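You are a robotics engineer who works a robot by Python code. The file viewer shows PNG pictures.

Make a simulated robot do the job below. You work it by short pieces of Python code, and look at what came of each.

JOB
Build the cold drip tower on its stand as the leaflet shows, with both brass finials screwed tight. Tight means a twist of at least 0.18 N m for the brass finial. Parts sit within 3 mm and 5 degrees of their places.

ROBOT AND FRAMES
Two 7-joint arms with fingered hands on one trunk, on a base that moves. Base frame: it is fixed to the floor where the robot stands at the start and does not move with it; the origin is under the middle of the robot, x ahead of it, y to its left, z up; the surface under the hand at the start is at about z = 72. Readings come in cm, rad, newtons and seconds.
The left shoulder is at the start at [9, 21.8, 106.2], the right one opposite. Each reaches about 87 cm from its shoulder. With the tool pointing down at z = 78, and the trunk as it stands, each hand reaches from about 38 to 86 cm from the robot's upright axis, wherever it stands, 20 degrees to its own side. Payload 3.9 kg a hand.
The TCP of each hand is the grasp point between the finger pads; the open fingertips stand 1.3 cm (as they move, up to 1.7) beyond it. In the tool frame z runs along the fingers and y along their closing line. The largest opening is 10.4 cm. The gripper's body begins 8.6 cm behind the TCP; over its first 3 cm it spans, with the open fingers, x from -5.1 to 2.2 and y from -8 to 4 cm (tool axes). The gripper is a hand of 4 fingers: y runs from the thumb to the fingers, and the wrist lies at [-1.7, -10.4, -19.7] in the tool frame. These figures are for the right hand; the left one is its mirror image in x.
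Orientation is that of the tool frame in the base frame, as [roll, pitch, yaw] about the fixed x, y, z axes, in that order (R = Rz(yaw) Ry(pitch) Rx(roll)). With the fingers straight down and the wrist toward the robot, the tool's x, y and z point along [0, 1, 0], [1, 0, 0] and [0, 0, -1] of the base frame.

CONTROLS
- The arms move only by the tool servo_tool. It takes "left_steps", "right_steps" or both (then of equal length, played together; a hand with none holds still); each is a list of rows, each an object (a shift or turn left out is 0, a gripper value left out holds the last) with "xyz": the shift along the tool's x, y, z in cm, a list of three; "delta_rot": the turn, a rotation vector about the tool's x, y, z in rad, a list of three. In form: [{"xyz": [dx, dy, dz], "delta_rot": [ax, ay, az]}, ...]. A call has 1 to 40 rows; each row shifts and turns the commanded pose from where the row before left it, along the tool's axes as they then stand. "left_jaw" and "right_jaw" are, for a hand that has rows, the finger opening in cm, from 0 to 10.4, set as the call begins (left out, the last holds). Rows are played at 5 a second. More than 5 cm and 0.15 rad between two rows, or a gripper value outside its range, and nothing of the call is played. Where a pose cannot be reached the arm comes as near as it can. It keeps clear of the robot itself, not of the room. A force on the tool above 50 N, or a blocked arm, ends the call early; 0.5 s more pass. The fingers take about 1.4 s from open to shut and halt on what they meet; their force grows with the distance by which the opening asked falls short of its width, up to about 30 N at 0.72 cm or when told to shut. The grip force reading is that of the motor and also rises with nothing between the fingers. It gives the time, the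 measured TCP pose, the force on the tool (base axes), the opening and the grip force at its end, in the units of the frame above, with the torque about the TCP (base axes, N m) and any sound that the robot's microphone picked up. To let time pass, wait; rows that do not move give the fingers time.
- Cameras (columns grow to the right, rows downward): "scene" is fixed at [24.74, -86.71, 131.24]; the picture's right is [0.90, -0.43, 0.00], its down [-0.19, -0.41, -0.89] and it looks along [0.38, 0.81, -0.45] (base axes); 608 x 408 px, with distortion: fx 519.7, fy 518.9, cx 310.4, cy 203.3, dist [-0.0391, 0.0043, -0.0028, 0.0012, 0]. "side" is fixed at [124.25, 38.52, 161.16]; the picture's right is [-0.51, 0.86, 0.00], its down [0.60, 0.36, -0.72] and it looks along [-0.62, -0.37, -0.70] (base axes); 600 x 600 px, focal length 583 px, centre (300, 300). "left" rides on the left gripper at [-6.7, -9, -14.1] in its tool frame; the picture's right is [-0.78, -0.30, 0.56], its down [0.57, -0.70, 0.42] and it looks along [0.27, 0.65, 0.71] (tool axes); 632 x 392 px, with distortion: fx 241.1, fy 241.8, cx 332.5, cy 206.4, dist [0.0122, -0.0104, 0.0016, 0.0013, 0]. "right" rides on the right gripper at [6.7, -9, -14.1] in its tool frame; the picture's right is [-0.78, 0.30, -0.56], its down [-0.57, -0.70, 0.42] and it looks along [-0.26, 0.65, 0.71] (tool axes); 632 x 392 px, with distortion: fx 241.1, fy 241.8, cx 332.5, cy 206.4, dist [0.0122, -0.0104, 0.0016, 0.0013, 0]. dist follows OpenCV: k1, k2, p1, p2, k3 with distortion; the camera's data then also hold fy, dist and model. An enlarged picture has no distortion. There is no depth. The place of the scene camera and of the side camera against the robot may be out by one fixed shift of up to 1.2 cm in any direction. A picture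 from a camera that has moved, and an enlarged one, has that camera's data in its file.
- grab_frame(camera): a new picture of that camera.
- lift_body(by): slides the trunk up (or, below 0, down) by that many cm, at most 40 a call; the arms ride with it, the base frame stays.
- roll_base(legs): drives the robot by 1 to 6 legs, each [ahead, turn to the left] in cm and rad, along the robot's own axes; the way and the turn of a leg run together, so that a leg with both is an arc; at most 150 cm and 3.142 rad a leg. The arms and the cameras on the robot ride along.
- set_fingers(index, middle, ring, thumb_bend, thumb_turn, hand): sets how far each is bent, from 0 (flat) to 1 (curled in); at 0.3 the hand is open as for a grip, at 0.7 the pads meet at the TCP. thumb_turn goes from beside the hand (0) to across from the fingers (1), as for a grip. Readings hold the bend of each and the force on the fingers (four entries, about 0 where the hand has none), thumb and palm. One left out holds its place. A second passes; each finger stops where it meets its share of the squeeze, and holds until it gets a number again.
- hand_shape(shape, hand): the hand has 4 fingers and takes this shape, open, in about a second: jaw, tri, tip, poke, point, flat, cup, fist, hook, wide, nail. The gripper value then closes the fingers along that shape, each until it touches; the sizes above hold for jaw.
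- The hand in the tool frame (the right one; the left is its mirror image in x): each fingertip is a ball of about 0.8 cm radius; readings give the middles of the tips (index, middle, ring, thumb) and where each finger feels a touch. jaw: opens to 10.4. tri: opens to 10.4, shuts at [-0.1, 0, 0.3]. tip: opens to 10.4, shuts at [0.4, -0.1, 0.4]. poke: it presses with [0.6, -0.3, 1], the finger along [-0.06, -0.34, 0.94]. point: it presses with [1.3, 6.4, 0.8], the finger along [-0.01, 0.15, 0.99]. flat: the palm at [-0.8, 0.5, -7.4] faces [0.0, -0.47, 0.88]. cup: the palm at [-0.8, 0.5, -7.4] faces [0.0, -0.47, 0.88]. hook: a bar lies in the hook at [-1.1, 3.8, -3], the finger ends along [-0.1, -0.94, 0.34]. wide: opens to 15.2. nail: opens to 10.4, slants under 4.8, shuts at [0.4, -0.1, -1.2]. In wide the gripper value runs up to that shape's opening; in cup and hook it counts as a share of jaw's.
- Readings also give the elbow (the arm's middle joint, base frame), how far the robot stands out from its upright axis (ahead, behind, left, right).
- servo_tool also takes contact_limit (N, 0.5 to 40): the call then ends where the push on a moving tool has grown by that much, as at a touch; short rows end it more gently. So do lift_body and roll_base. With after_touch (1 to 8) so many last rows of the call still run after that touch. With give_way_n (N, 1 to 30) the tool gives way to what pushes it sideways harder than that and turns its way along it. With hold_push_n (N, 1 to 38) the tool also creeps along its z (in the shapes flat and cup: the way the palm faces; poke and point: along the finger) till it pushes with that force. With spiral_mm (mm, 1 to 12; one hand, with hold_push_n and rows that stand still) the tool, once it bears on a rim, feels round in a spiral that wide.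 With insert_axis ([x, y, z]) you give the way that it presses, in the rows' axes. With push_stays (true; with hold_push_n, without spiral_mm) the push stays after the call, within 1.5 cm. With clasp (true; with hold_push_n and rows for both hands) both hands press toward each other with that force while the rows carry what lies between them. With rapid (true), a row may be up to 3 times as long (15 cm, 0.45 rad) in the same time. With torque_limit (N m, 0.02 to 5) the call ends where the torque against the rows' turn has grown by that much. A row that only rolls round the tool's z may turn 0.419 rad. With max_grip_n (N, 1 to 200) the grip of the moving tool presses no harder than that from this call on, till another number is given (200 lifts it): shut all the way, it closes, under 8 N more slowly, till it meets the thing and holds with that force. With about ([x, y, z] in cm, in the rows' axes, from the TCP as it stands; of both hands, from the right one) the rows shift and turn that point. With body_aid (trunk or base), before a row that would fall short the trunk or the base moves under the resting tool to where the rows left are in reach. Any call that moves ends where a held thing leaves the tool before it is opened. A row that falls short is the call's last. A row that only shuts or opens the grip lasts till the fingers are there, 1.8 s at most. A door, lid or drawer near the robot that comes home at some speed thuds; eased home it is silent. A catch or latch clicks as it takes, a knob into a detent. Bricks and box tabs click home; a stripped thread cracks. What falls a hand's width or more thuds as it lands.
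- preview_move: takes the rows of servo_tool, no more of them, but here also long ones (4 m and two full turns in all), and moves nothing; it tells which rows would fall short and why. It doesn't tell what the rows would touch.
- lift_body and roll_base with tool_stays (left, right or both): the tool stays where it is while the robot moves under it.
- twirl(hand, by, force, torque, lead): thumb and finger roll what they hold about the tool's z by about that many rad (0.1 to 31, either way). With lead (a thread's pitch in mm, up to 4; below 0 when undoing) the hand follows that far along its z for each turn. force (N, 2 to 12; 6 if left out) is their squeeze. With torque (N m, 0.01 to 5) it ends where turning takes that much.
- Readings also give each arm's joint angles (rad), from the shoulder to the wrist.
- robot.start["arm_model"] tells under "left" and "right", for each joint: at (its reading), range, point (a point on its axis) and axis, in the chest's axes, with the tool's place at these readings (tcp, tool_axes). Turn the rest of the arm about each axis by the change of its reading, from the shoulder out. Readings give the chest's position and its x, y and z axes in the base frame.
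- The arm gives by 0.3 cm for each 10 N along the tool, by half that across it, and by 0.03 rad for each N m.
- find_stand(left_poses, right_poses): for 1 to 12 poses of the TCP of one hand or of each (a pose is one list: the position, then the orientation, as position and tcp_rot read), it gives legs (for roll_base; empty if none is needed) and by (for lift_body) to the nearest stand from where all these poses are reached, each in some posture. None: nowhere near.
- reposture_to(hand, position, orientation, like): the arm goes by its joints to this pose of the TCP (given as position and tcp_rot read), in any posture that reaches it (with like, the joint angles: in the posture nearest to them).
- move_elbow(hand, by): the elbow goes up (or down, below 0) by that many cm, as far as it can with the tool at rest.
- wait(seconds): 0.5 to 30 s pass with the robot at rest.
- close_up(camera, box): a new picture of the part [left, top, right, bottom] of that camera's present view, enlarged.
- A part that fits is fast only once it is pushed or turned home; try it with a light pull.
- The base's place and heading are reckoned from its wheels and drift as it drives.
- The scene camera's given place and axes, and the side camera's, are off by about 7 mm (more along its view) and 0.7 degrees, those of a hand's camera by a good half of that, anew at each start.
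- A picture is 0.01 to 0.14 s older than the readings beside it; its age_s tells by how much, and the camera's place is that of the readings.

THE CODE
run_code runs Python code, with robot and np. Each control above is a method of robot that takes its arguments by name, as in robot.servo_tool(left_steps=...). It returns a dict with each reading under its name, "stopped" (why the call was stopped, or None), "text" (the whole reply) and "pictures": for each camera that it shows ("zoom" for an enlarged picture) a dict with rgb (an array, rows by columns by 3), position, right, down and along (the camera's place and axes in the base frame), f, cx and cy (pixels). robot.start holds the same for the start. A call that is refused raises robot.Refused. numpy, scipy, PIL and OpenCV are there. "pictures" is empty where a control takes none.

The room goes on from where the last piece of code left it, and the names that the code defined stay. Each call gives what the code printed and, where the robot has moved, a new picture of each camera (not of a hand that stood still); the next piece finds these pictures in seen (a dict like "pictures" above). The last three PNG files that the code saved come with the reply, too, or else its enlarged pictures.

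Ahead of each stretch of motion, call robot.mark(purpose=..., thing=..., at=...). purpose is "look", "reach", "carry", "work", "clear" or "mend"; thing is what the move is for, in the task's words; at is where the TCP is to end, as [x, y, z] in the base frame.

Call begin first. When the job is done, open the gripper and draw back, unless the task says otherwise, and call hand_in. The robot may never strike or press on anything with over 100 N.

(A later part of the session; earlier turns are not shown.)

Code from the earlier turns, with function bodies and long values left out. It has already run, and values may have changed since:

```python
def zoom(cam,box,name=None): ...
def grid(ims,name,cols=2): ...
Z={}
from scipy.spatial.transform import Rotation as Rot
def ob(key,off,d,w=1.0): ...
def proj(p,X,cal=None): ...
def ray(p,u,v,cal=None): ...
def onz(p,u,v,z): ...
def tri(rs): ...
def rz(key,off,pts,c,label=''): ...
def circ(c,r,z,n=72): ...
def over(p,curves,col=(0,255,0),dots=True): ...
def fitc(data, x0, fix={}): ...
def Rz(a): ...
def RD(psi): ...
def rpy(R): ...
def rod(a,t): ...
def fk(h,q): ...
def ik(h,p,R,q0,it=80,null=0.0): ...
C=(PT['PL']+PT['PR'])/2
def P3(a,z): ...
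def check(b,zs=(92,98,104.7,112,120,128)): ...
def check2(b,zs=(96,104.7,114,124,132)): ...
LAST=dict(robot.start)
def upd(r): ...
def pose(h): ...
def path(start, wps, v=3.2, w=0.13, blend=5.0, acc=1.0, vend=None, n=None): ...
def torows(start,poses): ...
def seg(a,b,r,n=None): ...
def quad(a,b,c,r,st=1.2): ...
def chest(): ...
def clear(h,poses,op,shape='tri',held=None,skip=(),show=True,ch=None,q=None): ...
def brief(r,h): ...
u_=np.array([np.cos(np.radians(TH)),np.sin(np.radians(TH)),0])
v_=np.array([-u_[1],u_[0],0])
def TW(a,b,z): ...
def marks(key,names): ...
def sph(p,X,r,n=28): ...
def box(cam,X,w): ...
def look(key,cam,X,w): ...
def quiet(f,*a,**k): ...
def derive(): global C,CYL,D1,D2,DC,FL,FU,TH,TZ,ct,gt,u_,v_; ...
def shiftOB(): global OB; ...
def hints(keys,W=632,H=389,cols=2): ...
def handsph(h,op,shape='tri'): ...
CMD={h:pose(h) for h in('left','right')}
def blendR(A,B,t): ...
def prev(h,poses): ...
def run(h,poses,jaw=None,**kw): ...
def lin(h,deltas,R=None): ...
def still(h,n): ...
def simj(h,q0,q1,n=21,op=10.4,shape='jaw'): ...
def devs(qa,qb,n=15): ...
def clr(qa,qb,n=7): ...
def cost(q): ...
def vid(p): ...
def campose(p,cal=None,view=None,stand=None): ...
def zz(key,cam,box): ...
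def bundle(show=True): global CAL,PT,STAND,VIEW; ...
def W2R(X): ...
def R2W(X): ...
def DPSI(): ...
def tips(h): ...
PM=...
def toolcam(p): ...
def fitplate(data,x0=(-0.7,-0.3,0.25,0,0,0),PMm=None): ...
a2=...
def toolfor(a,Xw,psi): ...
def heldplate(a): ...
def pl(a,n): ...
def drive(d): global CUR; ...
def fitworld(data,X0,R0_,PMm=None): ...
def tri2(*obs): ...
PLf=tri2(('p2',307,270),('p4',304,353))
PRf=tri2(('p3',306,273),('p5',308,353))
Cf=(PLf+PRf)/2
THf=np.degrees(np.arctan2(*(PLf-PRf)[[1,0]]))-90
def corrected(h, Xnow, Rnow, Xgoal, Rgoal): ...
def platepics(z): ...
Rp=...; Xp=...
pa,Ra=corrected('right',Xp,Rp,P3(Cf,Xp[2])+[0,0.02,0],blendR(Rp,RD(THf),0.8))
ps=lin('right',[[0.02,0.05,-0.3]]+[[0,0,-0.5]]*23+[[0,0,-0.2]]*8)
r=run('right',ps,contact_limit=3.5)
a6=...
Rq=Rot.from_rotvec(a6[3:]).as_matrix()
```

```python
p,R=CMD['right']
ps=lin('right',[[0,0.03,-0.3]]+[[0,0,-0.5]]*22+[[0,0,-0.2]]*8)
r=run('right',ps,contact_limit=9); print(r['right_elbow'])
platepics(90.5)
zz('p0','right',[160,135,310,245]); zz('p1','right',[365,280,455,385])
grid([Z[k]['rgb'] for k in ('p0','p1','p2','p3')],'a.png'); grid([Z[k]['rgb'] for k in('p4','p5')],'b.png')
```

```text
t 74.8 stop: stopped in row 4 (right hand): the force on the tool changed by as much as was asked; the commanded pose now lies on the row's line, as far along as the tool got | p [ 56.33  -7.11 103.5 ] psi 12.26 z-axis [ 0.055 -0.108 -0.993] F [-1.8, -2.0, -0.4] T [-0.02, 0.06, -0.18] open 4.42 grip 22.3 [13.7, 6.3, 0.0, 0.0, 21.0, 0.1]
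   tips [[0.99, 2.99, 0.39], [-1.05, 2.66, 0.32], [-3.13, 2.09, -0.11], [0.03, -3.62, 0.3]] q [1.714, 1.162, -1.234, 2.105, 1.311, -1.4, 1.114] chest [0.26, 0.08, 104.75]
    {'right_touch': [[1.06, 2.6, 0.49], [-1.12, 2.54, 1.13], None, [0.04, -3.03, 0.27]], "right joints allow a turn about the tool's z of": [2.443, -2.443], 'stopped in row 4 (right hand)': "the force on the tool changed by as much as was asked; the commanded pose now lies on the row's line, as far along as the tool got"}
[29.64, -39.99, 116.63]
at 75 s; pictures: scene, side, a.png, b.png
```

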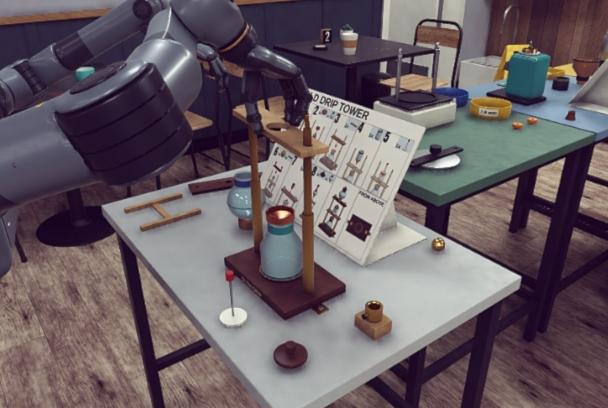

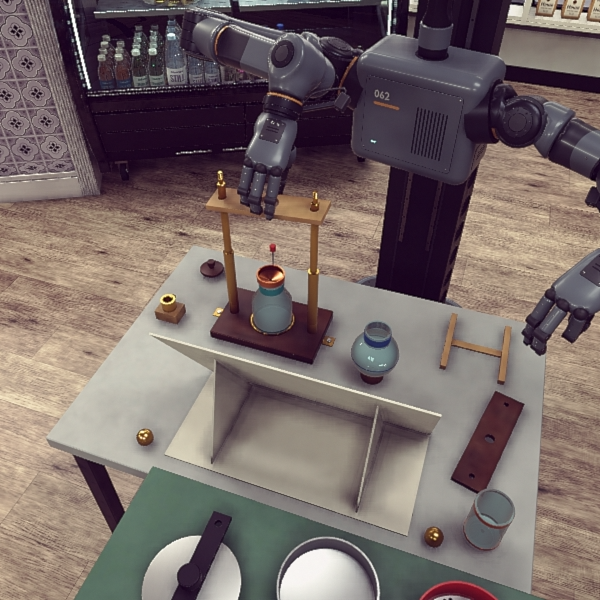

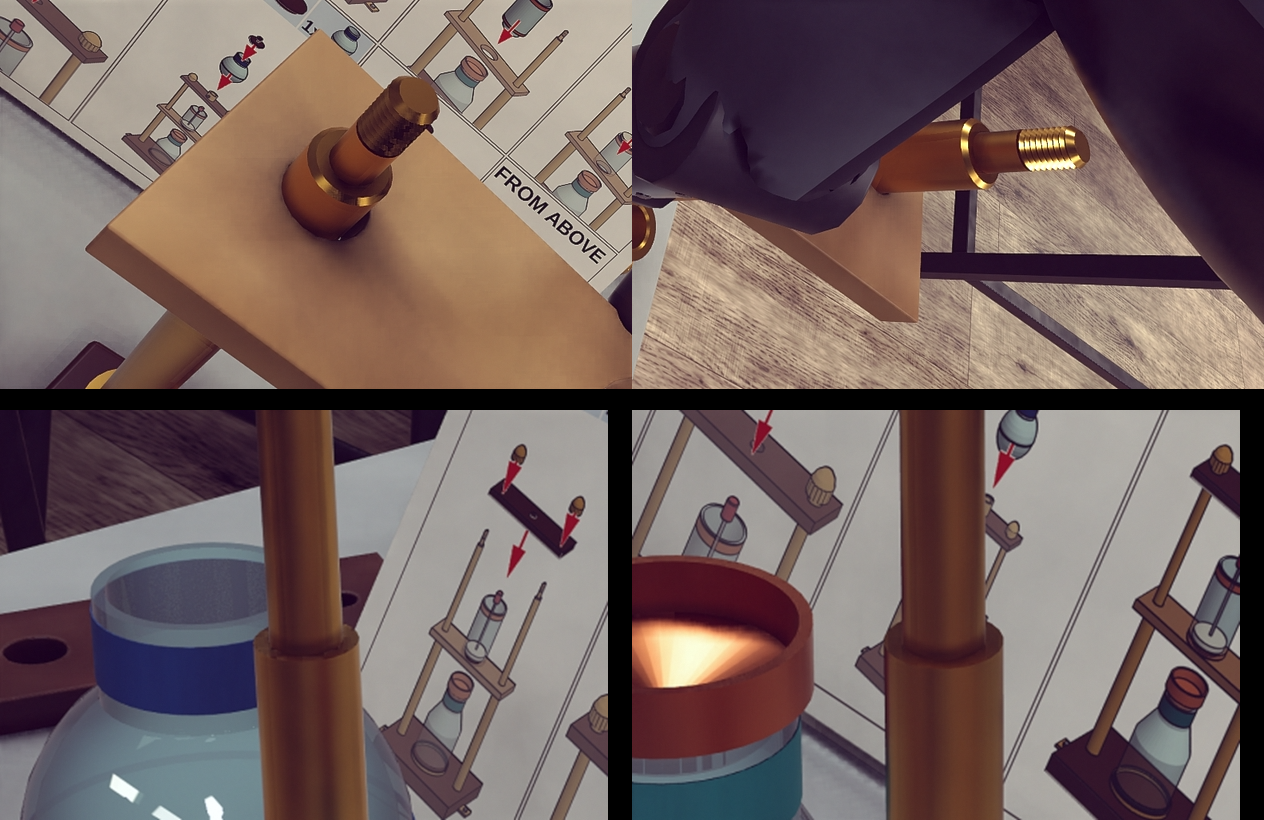

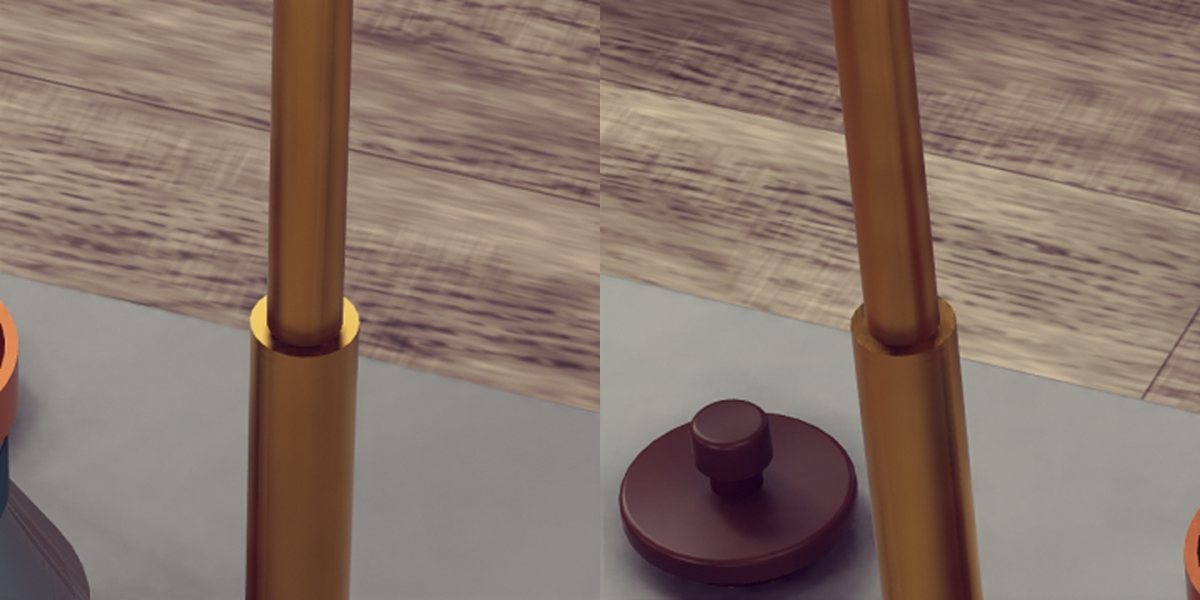

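```python
platepics(103)
grid([Z[k]['rgb'] for k in ('p2','p3')],'a.png'); grid([Z[k]['rgb'] for k in('p4','p5')],'b.png')
Xp,Rp=fitworld([('p2',(0,0),dict(nr=(118,148),nrb=(119,199))),('p3',(632,0),dict(fr=(871,323),frb=(867,381),fl=(1160,264),flb=(1154,318))),
 ('p4',(0,0),dict(nr=(458,177),nl=(357,379),nlb=(358,423))),('p5',(600,0),dict(fl=(736,422),flb=(742,467)))],P3(C,103),RD(THf))
print('holes',Xp+Rp@PM['H1'],Xp+Rp@PM['H2'],PLf,PRf)
p,R=pose('right'); print('in tool from fixed cams',R.T@(W2R(Xp)-p),np.degrees(Rot.from_matrix(R.T@Rp).as_rotvec()))
```

```text
centre [ 56.298  -7.914 103.109] rot from goal deg [ 4.257  4.166 -0.052] rms 2.09
holes [ 54.644   0.39  103.849] [ 57.952 -16.219 102.369] [ 54.547   0.451 107.3  ] [ 57.923 -16.202 107.338]
in tool from fixed cams [-0.834 -0.199  0.487] [ 5.052 11.769  0.632]
at 75 s; pictures: a.png, b.png
```

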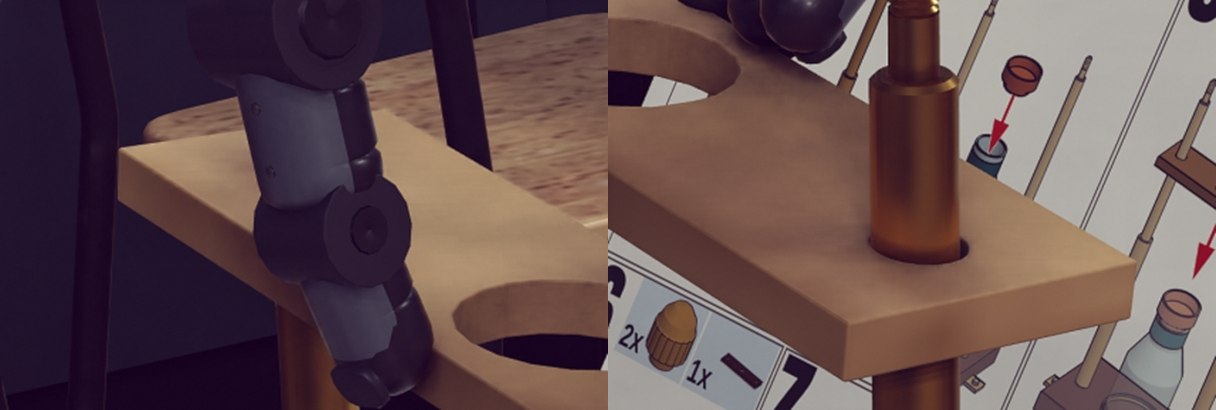

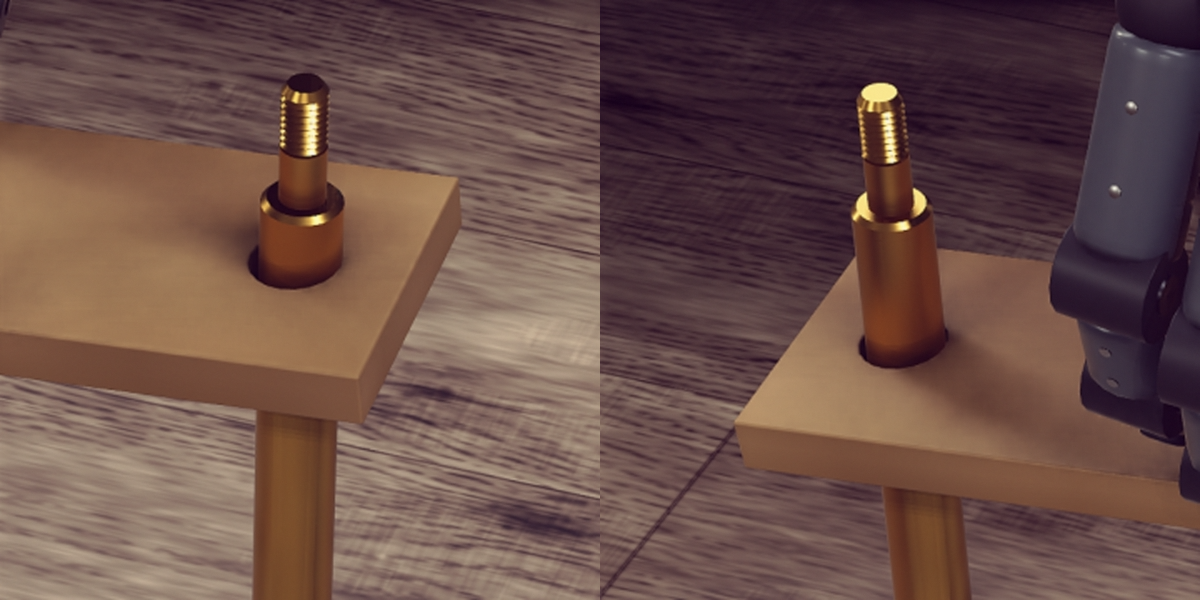

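```python
robot.mark(purpose='mend',thing='light wooden shelf',at=TW(0.3,0.7,102.7).tolist())
pa,Ra=corrected('right',Xp,Rp,P3(Cf,102.35),Rz(np.radians(-0.2))@RD(THf))
ps=path(CMD['right'],[(pa,Ra)],v=0.15,w=0.016,acc=0.08)
clear('right',[(pa,Ra),(pa-[0,0,6],Ra),(pa-[0,0,11.5],Ra)],5.5,shape='jaw'); prev('right',ps+[(pa-[0,0,11.5],Ra)])
r=run('right',ps,contact_limit=18)
platepics(103); zz('p0','right',[160,135,310,245]); zz('p1','right',[365,280,455,385])
grid([Z[k]['rgb'] for k in ('p0','p1','p2','p3')],'a.png'); grid([Z[k]['rgb'] for k in('p4','p5')],'b.png')
```

```text
3 rows; near: {('hand', 'PL'): (2.5, 2), ('hand', 'carafe'): (2.4, 2)} | joint margin 0.29 err 0.00 arm low 100 q [ 1.563  1.112 -1.462  2.224  0.903 -1.317  1.31 ]
preview: every row is in reach
t 77.0 stop: None | p [ 56.33  -7.03 103.31] psi 12.13 z-axis [ 0.124 -0.177 -0.976] F [0.7, -4.3, 12.2] T [0.01, 0.06, -0.21] open 4.44 grip 22.1 [15.7, 8.4, 0.1, 0.1, 21.5, 0.0]
   tips [[1.0, 3.0, 0.37], [-1.05, 2.74, 0.34], [-3.13, 2.09, -0.11], [0.0, -3.48, 0.28]] q [1.728, 1.141, -1.267, 2.143, 1.21, -1.442, 1.147] chest [0.08, 0.06, 104.69]
    {'right_touch': [[1.0, 2.67, 0.33], [-1.16, 2.6, 1.0], None, [0.0, -3.02, 0.35]], "right joints allow a turn about the tool's z of": [2.443, -2.793]}
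at 77 s; pictures: scene, right, side, a.png, b.png
```

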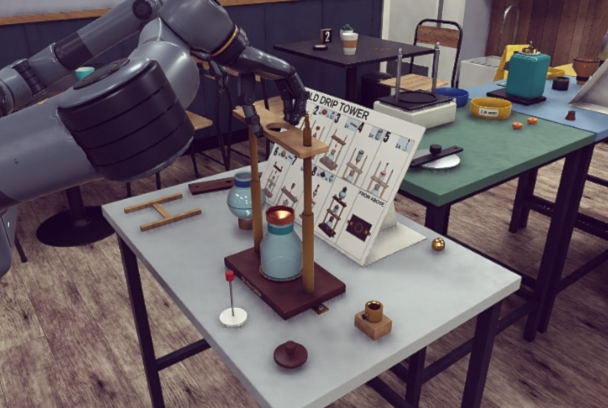

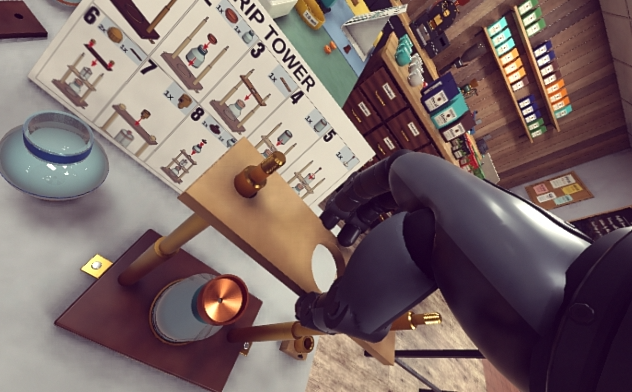

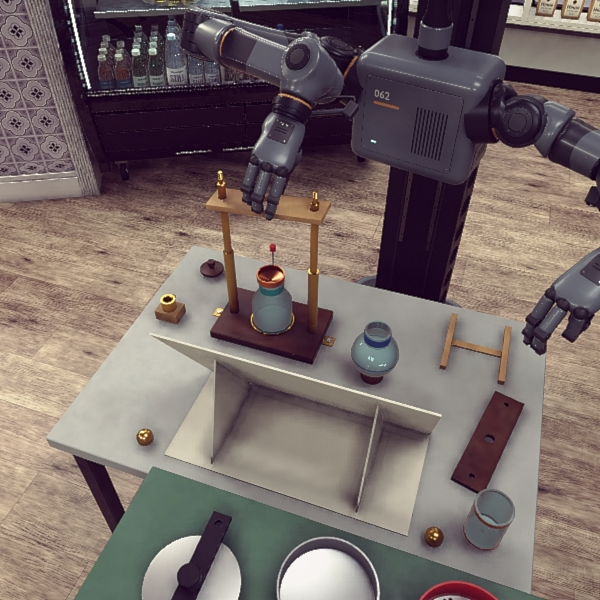

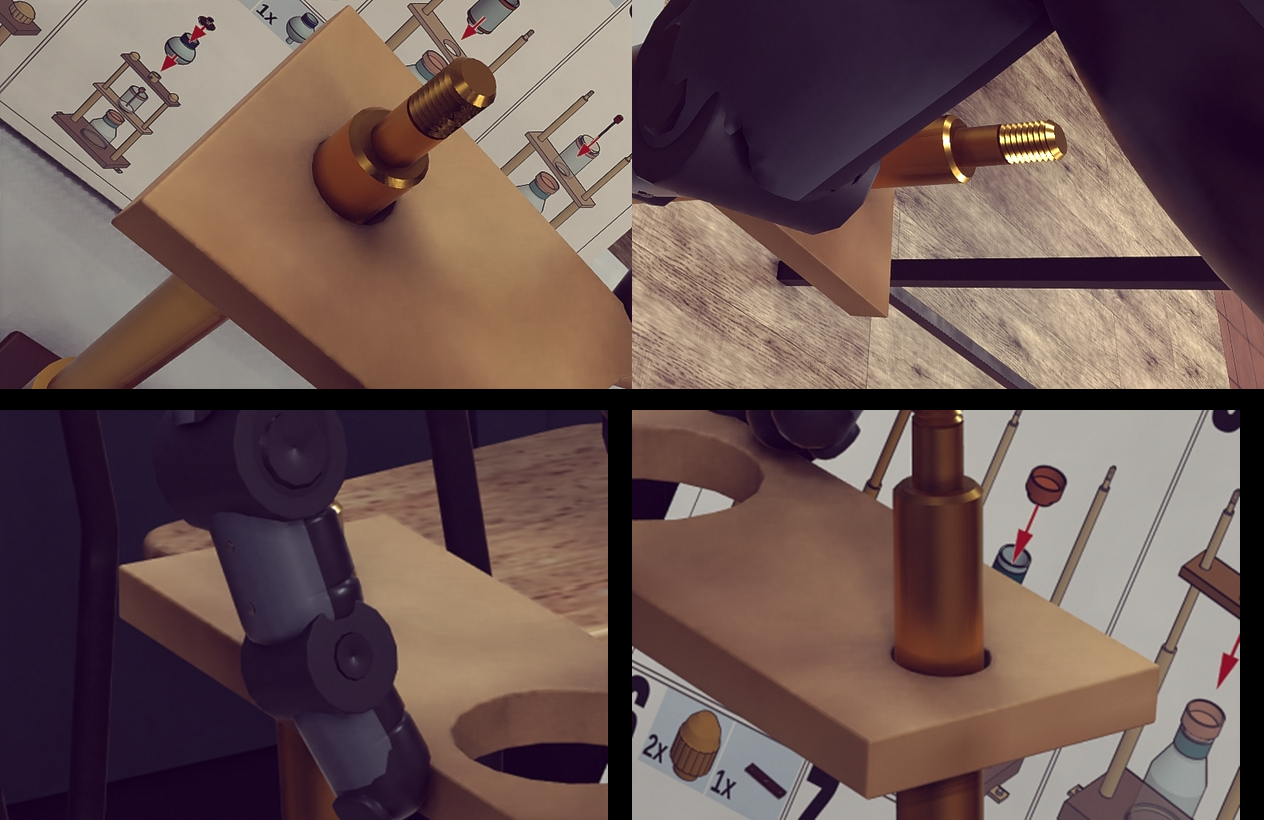

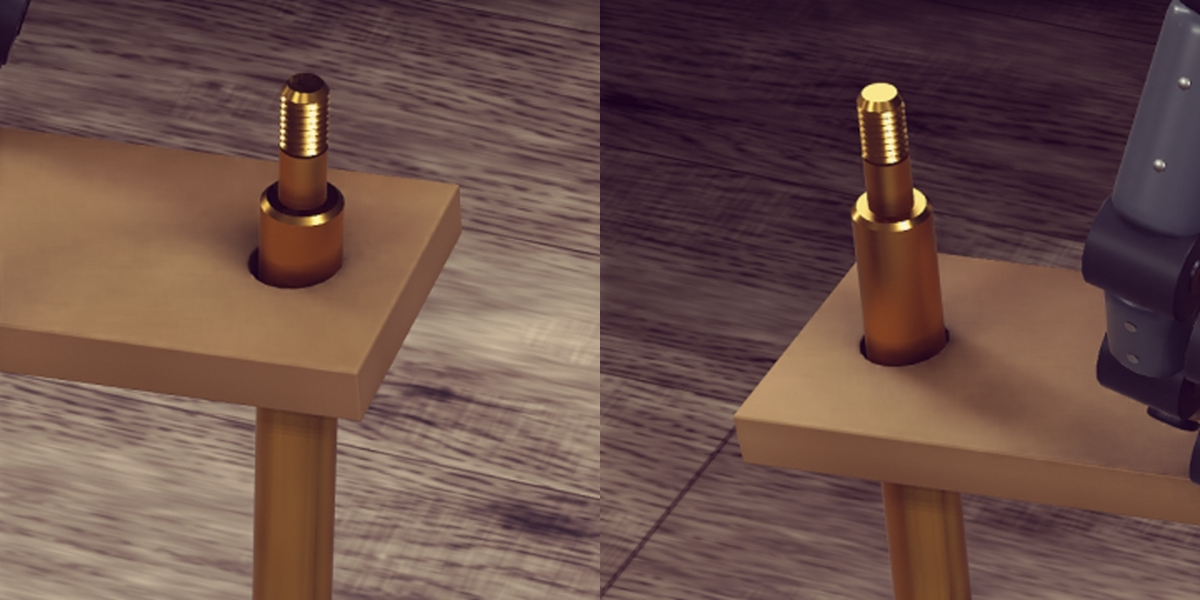

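```python
Xp,Rp=fitworld([('p2',(0,410),dict(nr=(119,566),nrb=(121,617))),('p3',(632,410),dict(fr=(868,742),frb=(864,797),fl=(1159,669),flb=(1155,722))),
 ('p4',(0,0),dict(nr=(459,184),nl=(357,375),nlb=(359,420))),('p5',(600,0),dict(fl=(735,417),flb=(741,462)))],P3(C,103),RD(THf))
print(np.degrees(Rot.from_matrix(RD(THf).T@Rp).as_rotvec()))
CMD['right']=(pa,Ra)     # the aim is still the last one; the reading is bent by the load
pm,Rm=pose('right'); print(pa,pm)
Rn=Rp@Rot.from_rotvec([0,np.radians(2.5),0]).as_matrix()
pn=W2R(Xp+Rp@[1.3,0.25,0.25])
ps=[(pm+[0,0,-0.15],Ra),(pm,Ra),(pm,Ra),(pm,Ra)]+path((pm,Ra),[(pn,Rn)],v=0.4,w=0.06,acc=0.2)
clear('right',ps[-1:],7.4,shape='jaw'); prev('right',ps)
r=run('right',ps,jaw=7.6)
T=tips('right'); print([(Rp.T@(t-Xp)).round(2).tolist() for t in T])
look('p6','side',P3(C,103),140); look('p7','scene',P3(C,103),110)
grid([over(k,[sph(k,t,0.8) for t in T]+[np.array([Xp+Rp@PM[n] for n in PM])]) for k in('p6','p7')],'a.png')
```

```text
centre [ 56.276  -7.906 103.086] rot from goal deg [ 4.667  1.876 -0.26 ] rms 2.16
[0.911 4.946 0.26 ]
[ 56.244  -7.045 102.671] [ 56.33  -7.03 103.31]
1 rows; near: {} | joint margin 0.43 err 0.00 arm low 100 q [ 1.624  1.224 -1.161  2.082  1.44  -1.25   1.137]
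preview: every row is in reach
t 79.7 stop: None | p [ 56.31  -6.66 102.83] psi 11.37 z-axis [-0.042  0.128 -0.991] F [0.2, 0.3, 0.1] T [0.03, 0.0, -0.01] open 7.6 grip 0.0 [0.1, 0.0, 0.0, 0.0, 0.0, 0.0]
   tips [[1.13, 4.52, 0.44], [-1.09, 4.53, 0.38], [-3.33, 4.48, 0.12], [-0.02, -4.6, 0.26]] q [1.609, 1.229, -1.141, 2.093, 1.438, -1.257, 1.14] chest [0.31, 0.13, 104.76]
    {"right joints allow a turn about the tool's z of": [2.443, -2.443]}
[[2.46, 4.78, 0.75], [0.24, 4.8, 0.8], [-2.01, 4.75, 0.65], [1.27, -4.34, 0.62]]
at 80 s; pictures: scene, right, side, a.png
```

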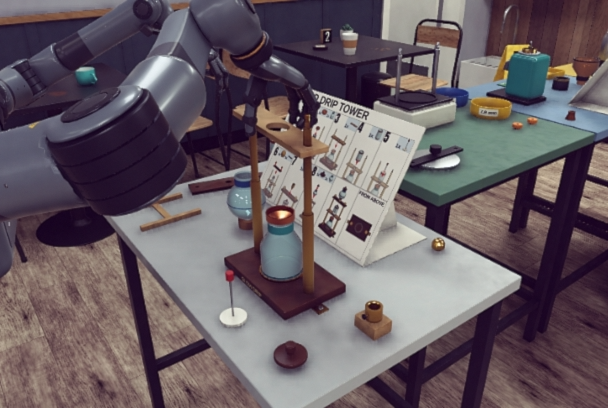

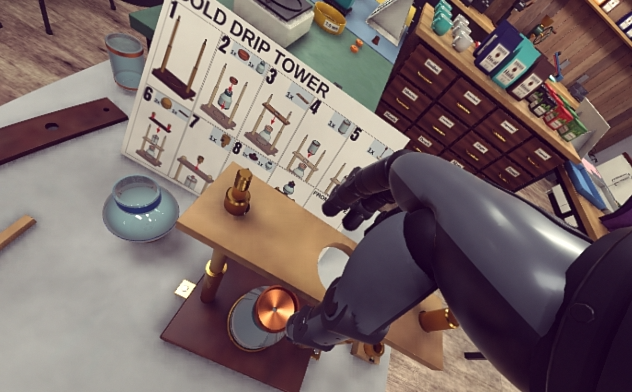

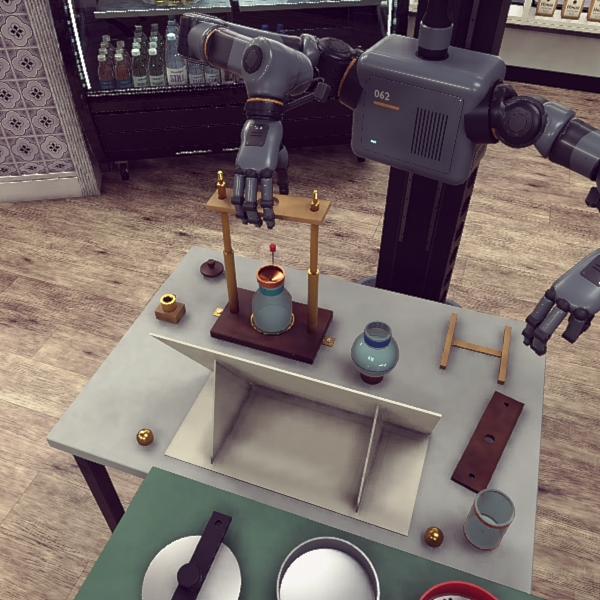

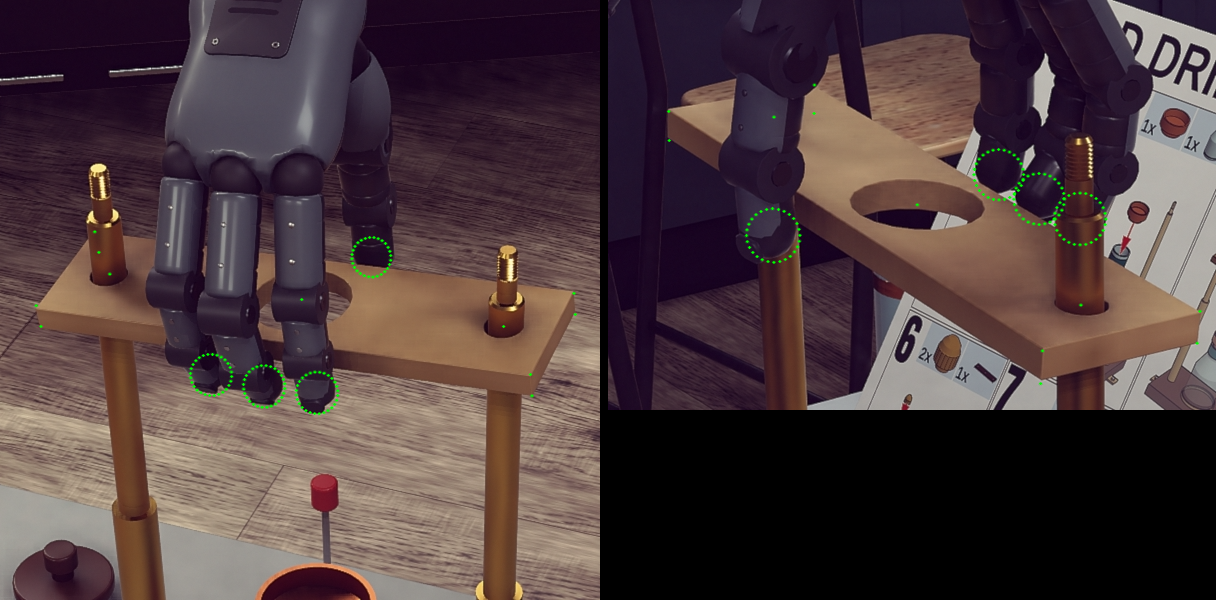

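```python
r=run('right',lin('right',[[0,0,0.06]]+[[0,0,0]]*4),jaw=0,max_grip_n=28)
r=upd(robot.wait(seconds=0.5)); brief(r,'right')
def ftw(r,h='right'):
    F=np.array(r.get(h+'_mean force',r[h+'_ft_force'])); T=np.array(r[h+'_torque'])
    print('F(u,v,z)',np.round([F@u_,F@v_,F[2]],2),'T(u,v,z)',np.round([T@u_,T@v_,T[2]],3))
ftw(r)
```

```text
t 82.0 stop: None | p [ 56.13  -6.47 102.95] psi 11.37 z-axis [-0.042  0.126 -0.991] F [0.0, -0.4, 1.2] T [0.01, -0.01, 0.0] open 4.57 grip 27.8 [14.5, 8.4, 3.3, 0.0, 26.7, 0.0]
   tips [[1.0, 3.13, 0.42], [-1.07, 3.19, 0.42], [-3.19, 3.27, 0.0], [-0.01, -3.53, 0.27]] q [1.611, 1.227, -1.141, 2.093, 1.438, -1.26, 1.141] chest [0.29, 0.14, 104.76]
    {'left_mean force': [-0.04, -0.1, -0.24], 'right_mean force': [0.49, 0.2, 0.06], 'right_touch': [[1.0, 2.68, 0.4], [-1.11, 2.59, 0.36], [-3.24, 2.61, 0.01], [0.05, -2.98, 0.32]], "right joints allow a turn about the tool's z of": [2.443, -2.443]}
t 82.5 stop: None | p [ 56.15  -6.46 102.95] psi 11.37 z-axis [-0.042  0.126 -0.991] F [-1.1, -0.2, 1.5] T [-0.05, -0.04, 0.04] open 4.43 grip 28.0 [15.9, 8.7, 3.8, 0.1, 28.8, 0.1]
   tips [[1.0, 3.13, 0.42], [-1.14, 3.15, 0.4], [-3.19, 3.27, 0.0], [-0.01, -3.53, 0.27]] q [1.611, 1.225, -1.141, 2.093, 1.438, -1.26, 1.14] chest [0.3, 0.14, 104.76]
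    {'left_mean force': [-0.38, 0.33, -0.53], 'right_mean force': [-0.66, 0.08, 0.45], 'right_touch': [[0.98, 2.62, 0.43], [-1.12, 2.63, 0.41], [-3.19, 2.63, 0.09], [-0.03, -2.97, 0.36]]}
F(u,v,z) [-0.63  0.21  0.45] T(u,v,z) [-0.057 -0.029  0.04 ]
at 83 s; pictures: scene, right, side
```

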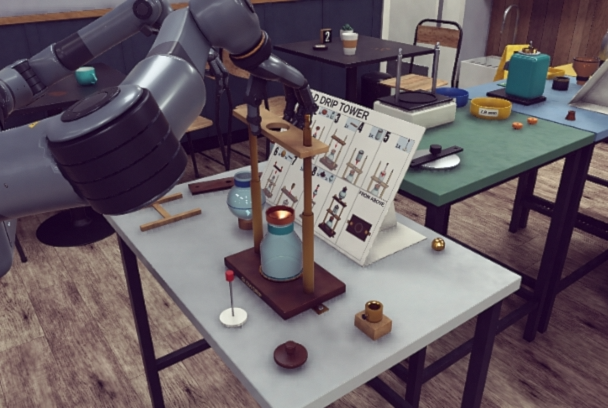

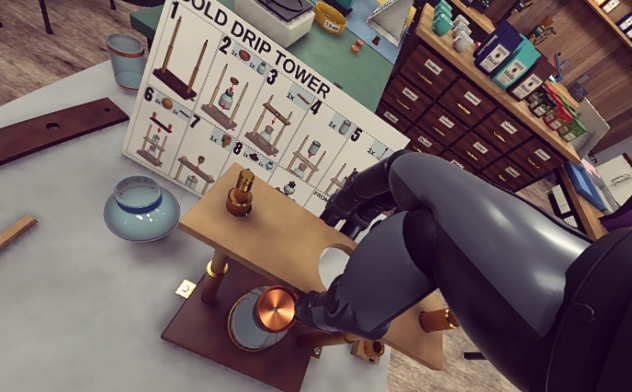

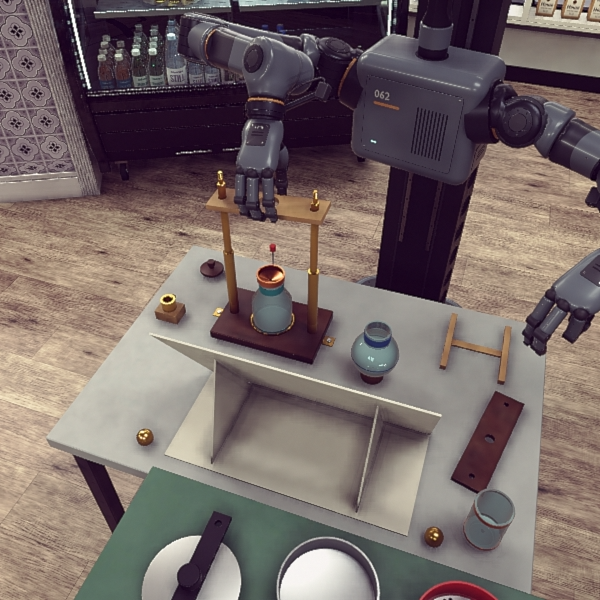

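```python
def about(pose0,pivot,rv):
    dR=Rot.from_rotvec(rv).as_matrix(); return pivot+dR@(pose0[0]-pivot),dR@pose0[1]
piv=W2R(Xp+Rp@[-8.5,0,0.5]); rv=Rot.from_matrix(RD(THf+0.1)@Rp.T).as_rotvec(); print(np.degrees(rv))
start=CMD['right']
ps=[about(start,piv,rv*t) for t in(0.08,0.2,0.32,0.44,0.5,0.5,0.5)]
r=run('right',ps,contact_limit=15); ftw(r); CMD['right']=ps[-1] if not r['stopped'] else CMD['right']
platepics(103); grid([Z[k]['rgb'] for k in('p2','p3')],'a.png'); grid([Z[k]['rgb'] for k in('p4','p5')],'b.png')
```

```text
[-4.665 -1.88   0.36 ]
t 84.1 stop: None | p [ 56.15  -6.45 102.9 ] psi 11.40 z-axis [-0.025  0.088 -0.996] F [0.3, 0.1, 5.9] T [0.05, 0.02, -0.01] open 4.44 grip 28.2 [16.8, 8.7, 3.6, 0.1, 28.9, 0.0]
   tips [[1.0, 3.13, 0.42], [-1.14, 3.15, 0.4], [-3.23, 3.28, 0.15], [-0.01, -3.53, 0.27]] q [1.623, 1.211, -1.154, 2.096, 1.41, -1.285, 1.141] chest [0.25, 0.11, 104.73]
    {'left_mean force': [0.21, -0.36, 0.0], 'right_mean force': [-0.23, -0.49, 6.53], 'right_touch': [[0.99, 2.61, 0.38], [-1.09, 2.66, 0.45], [-3.14, 2.53, 0.13], [-0.01, -3.0, 0.29]], "right joints allow a turn about the tool's z of": [2.443, -2.443]}
F(u,v,z) [-0.32 -0.44  6.53] T(u,v,z) [ 0.053  0.01  -0.01 ]
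at 84 s; pictures: scene, side, a.png, b.png
```

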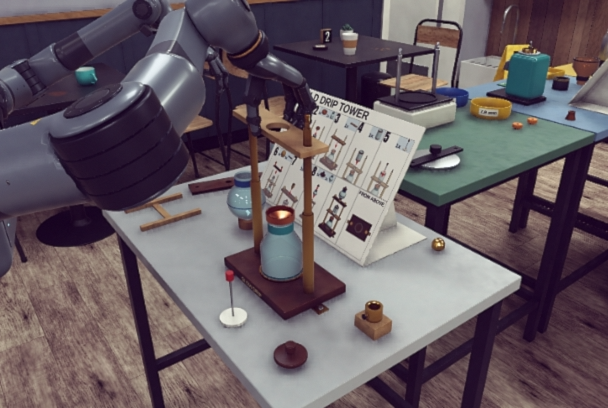

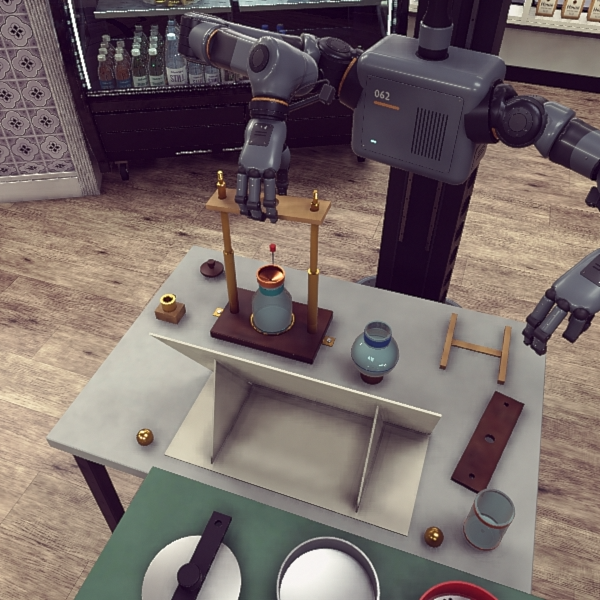

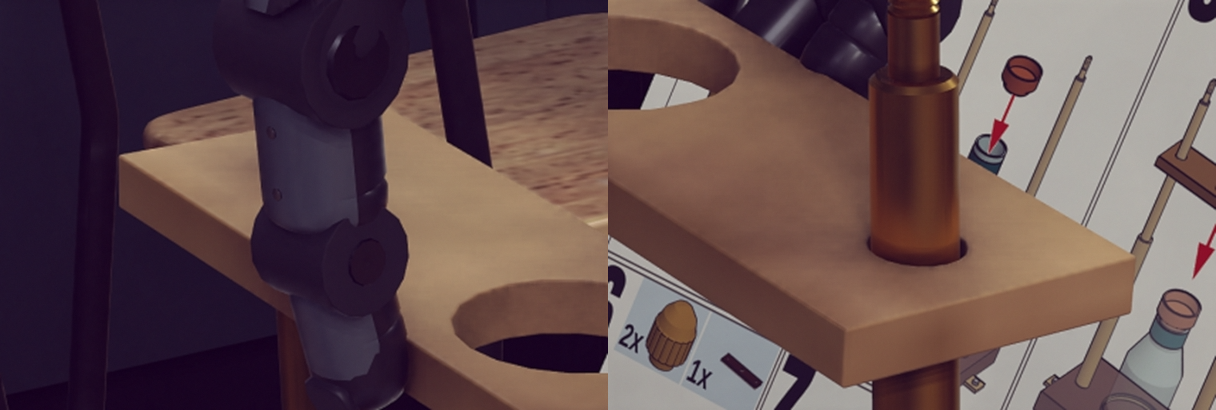

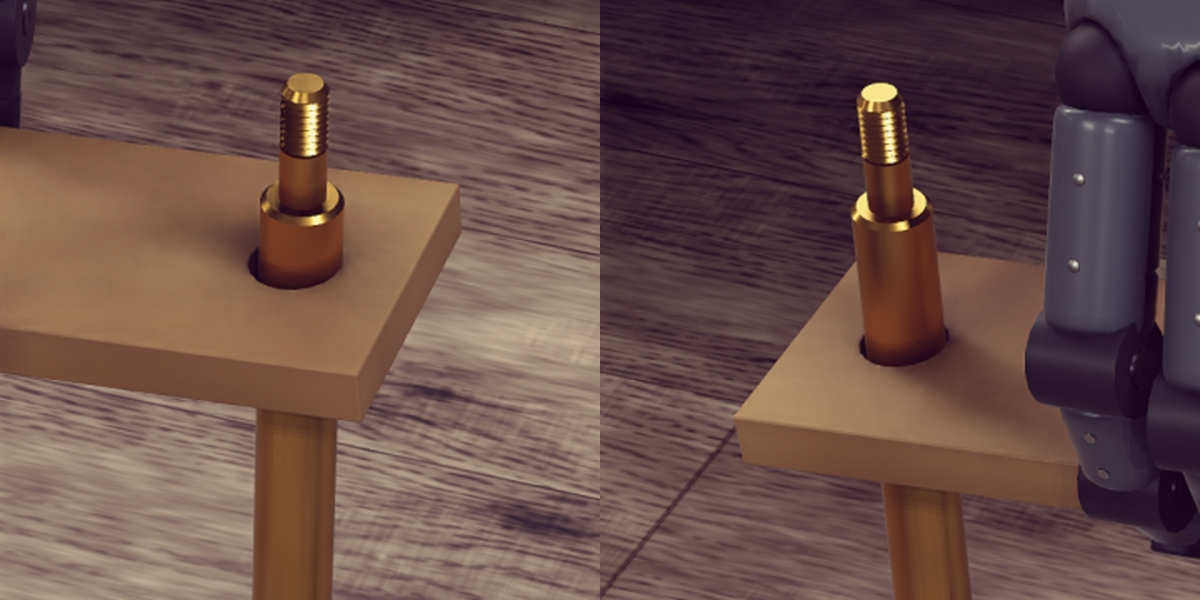

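```python
Rl=RD(THf-90)@Rot.from_rotvec([np.radians(-50),0,0]).as_matrix()
poke=np.array([-0.6,-0.3,1.0])
Xc=Xp+Rp@[9.55,1.75,0]; print(Xc)
# centre of the fingertip ball, from the point it presses with
fd=np.array([0.06,-0.34,0.94]); ball=poke-0.8*fd
pl0=W2R(Xc+[0,0,0.8+1.0])-Rl@ball
ps=path(CMD['left'],[(pl0+v_*9+[0,0,4],Rl),(pl0+[0,0,1.5]+v_*1.0,Rl),(pl0,Rl)],v=3.2,w=0.13,blend=4)
clear('left',ps,0.5,shape='tri'); prev('left',ps+[(pl0-[0,0,5],Rl),(pl0-[0,0,14],Rl)])
clear('left',[(pl0-[0,0,z],Rl) for z in(0,4,8,14)],0.5,shape='tri')
```

```text
[ 56.151   1.769 103.881]
17 rows; near: {('hand', 'PL'): (-0.1, 16)} | joint margin 0.55 err 0.00 arm low 82 q [ 0.691  0.59  -0.078  1.931  1.76  -1.083 -0.495]
preview: every row is in reach
4 rows; near: {('hand', 'PL'): (-0.4, 3)} | joint margin 0.58 err 0.00 arm low 77 q [ 0.459  0.578 -0.183  1.89   1.835 -0.998 -0.828]
at 84 s; pictures: scene, side
```

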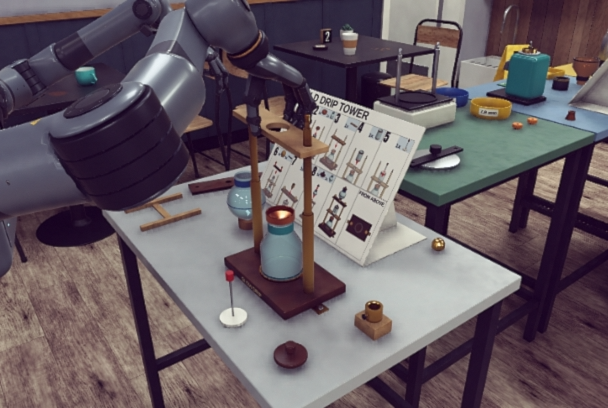

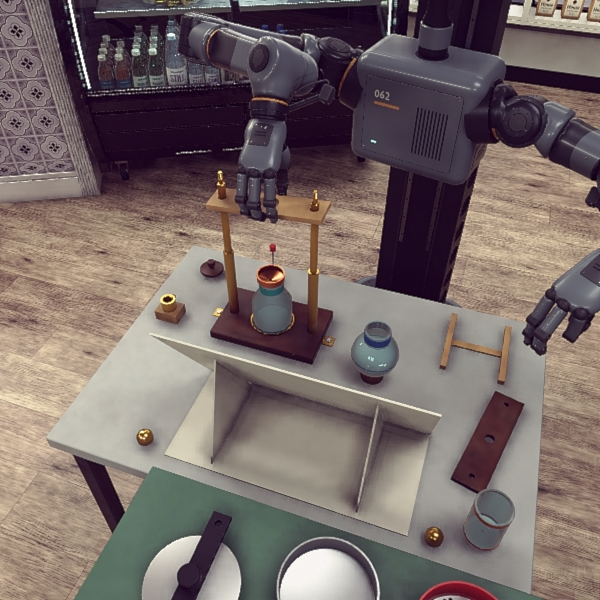

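```python
Xc=Xp+Rp@[9.55,1.9,0]
robot.mark(purpose='mend',thing='light wooden shelf',at=(W2R(Xc)-Rl@poke).tolist())
r=upd(robot.hand_shape(shape='poke',hand='left')); brief(r,'left')
ball=np.array(r['left_fingertips'][0])
pl0=W2R(Xc+[0,0,0.8+1.0])-Rl@ball
print([(np.round([(Rl@np.array(t)+pl0-Cf)@u_,(Rl@np.array(t)+pl0-Cf)@v_,(Rl@np.array(t)+pl0)[2]],1)).tolist() for t in r['left_fingertips']])
ps=path(CMD['left'],[(pl0+v_*9+[0,0,4],Rl),(pl0+[0,0,1.5]+v_*1.0,Rl),(pl0,Rl)],v=3.2,w=0.13,blend=4)
r=run('left',ps); print(r['left_elbow'],r['right_position']); ftw(r)
T=tips('left')
look('p6','side',P3(PLf,105),90); look('p7','scene',P3(PLf,105),110)
grid([over(k,[sph(k,t,0.8) for t in T]+[Xc[None]]) for k in('p6','p7')],'a.png')
```

```text
t 85.7 stop: None | p [55.75 41.71 98.09] psi -25.66 z-axis [ 0.     0.002 -1.   ] F [0.3, 0.9, -0.4] T [0.01, -0.02, 0.0] open 0.0 grip 0.1 [0.0, 0.1, 0.0, 0.0, 0.0, 0.0]
   tips [[-0.73, -0.2, 0.16], [1.07, -0.27, -4.33], [3.02, -0.76, -4.83], [-1.74, 0.26, -3.44]] q [0.353, 1.41, 0.122, 1.822, 1.59, -1.408, -0.065] chest [0.25, 0.11, 104.73]
    {'right_touch': [[0.93, 2.5, 0.43], [-1.1, 2.6, 0.36], [-3.17, 2.54, 0.12], [0.07, -2.95, 0.32]]}
[[2.0, 9.4, 105.7], [3.8, 12.9, 108.5], [5.7, 13.6, 108.5], [1.0, 11.8, 108.3]]
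t 89.5 stop: None | p [ 57.48   1.75 105.61] psi -78.19 z-axis [ 0.155 -0.749 -0.644] F [0.2, 0.5, 0.2] T [0.02, -0.02, 0.01] open 0.0 grip 0.0 [0.1, 0.0, 0.0, 0.0, 0.1, 0.0]
   tips [[-0.68, -0.02, 0.33], [1.12, -0.33, -4.65], [3.01, -0.7, -5.4], [-0.67, -0.32, -4.08]] q [0.71, 0.675, -0.141, 1.913, 1.836, -1.0, -0.525] chest [0.19, 0.19, 104.76]
    {'right_touch': [[1.01, 2.64, 0.48], [-1.11, 2.65, 0.42], [-3.19, 2.61, -0.03], [0.02, -2.97, 0.26]], "left joints allow a turn about the tool's z of": [2.793, -3.142]}
[28.71, 37.29, 90.3] [56.22, -6.43, 102.61]
F(u,v,z) [-0.67  0.23 -0.6 ] T(u,v,z) [ 0.029 -0.006  0.06 ]
at 90 s; pictures: scene, right, left, side, a.png
```

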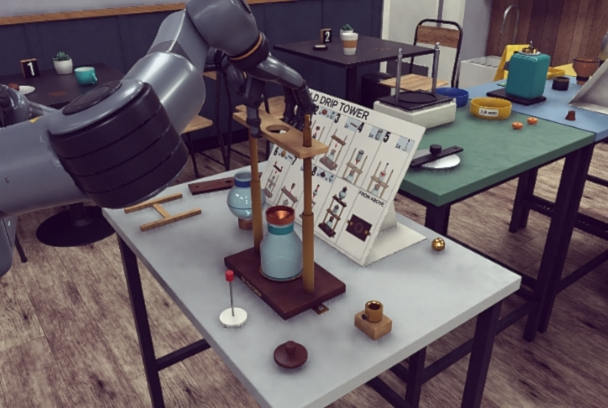

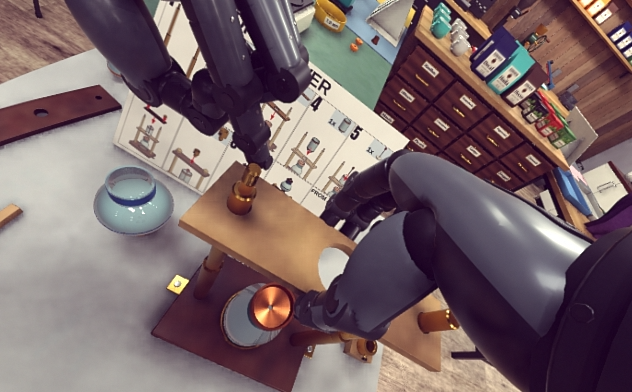

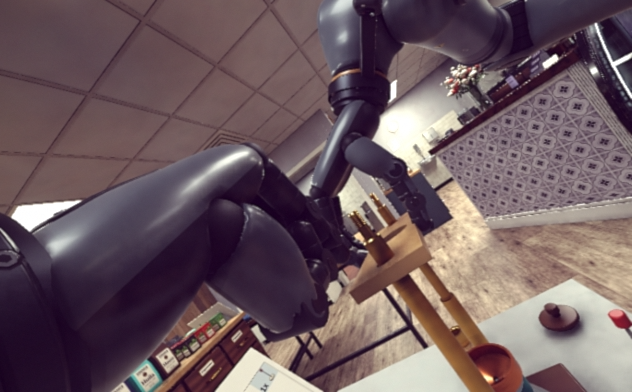

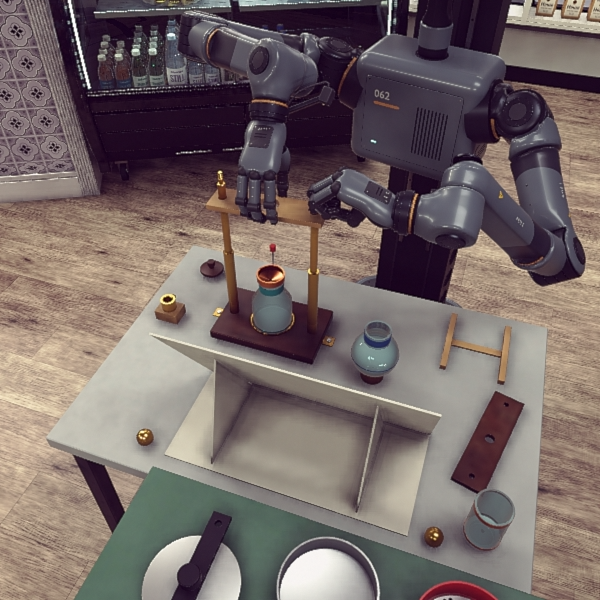

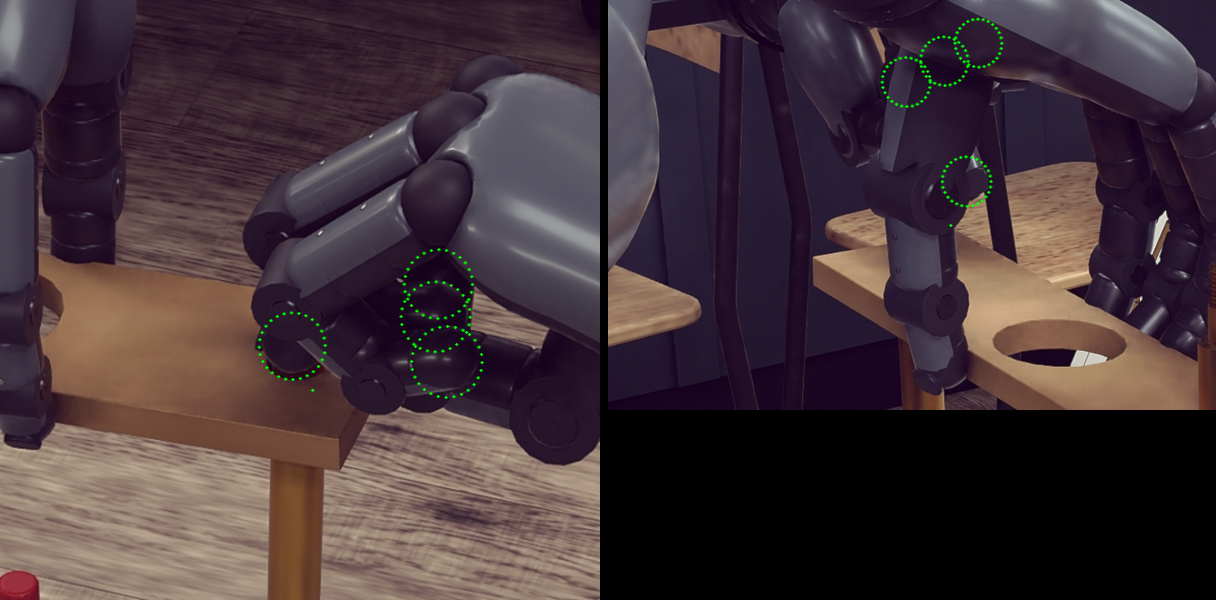

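```python
platepics(102.7); zz('p0','right',[160,145,310,255]); zz('p1','right',[385,280,475,385])
grid([Z[k]['rgb'] for k in('p0','p1','p2','p3')],'a.png'); grid([Z[k]['rgb'] for k in('p4','p5')],'b.png')
```

```text
at 90 s; pictures: a.png, b.png
```

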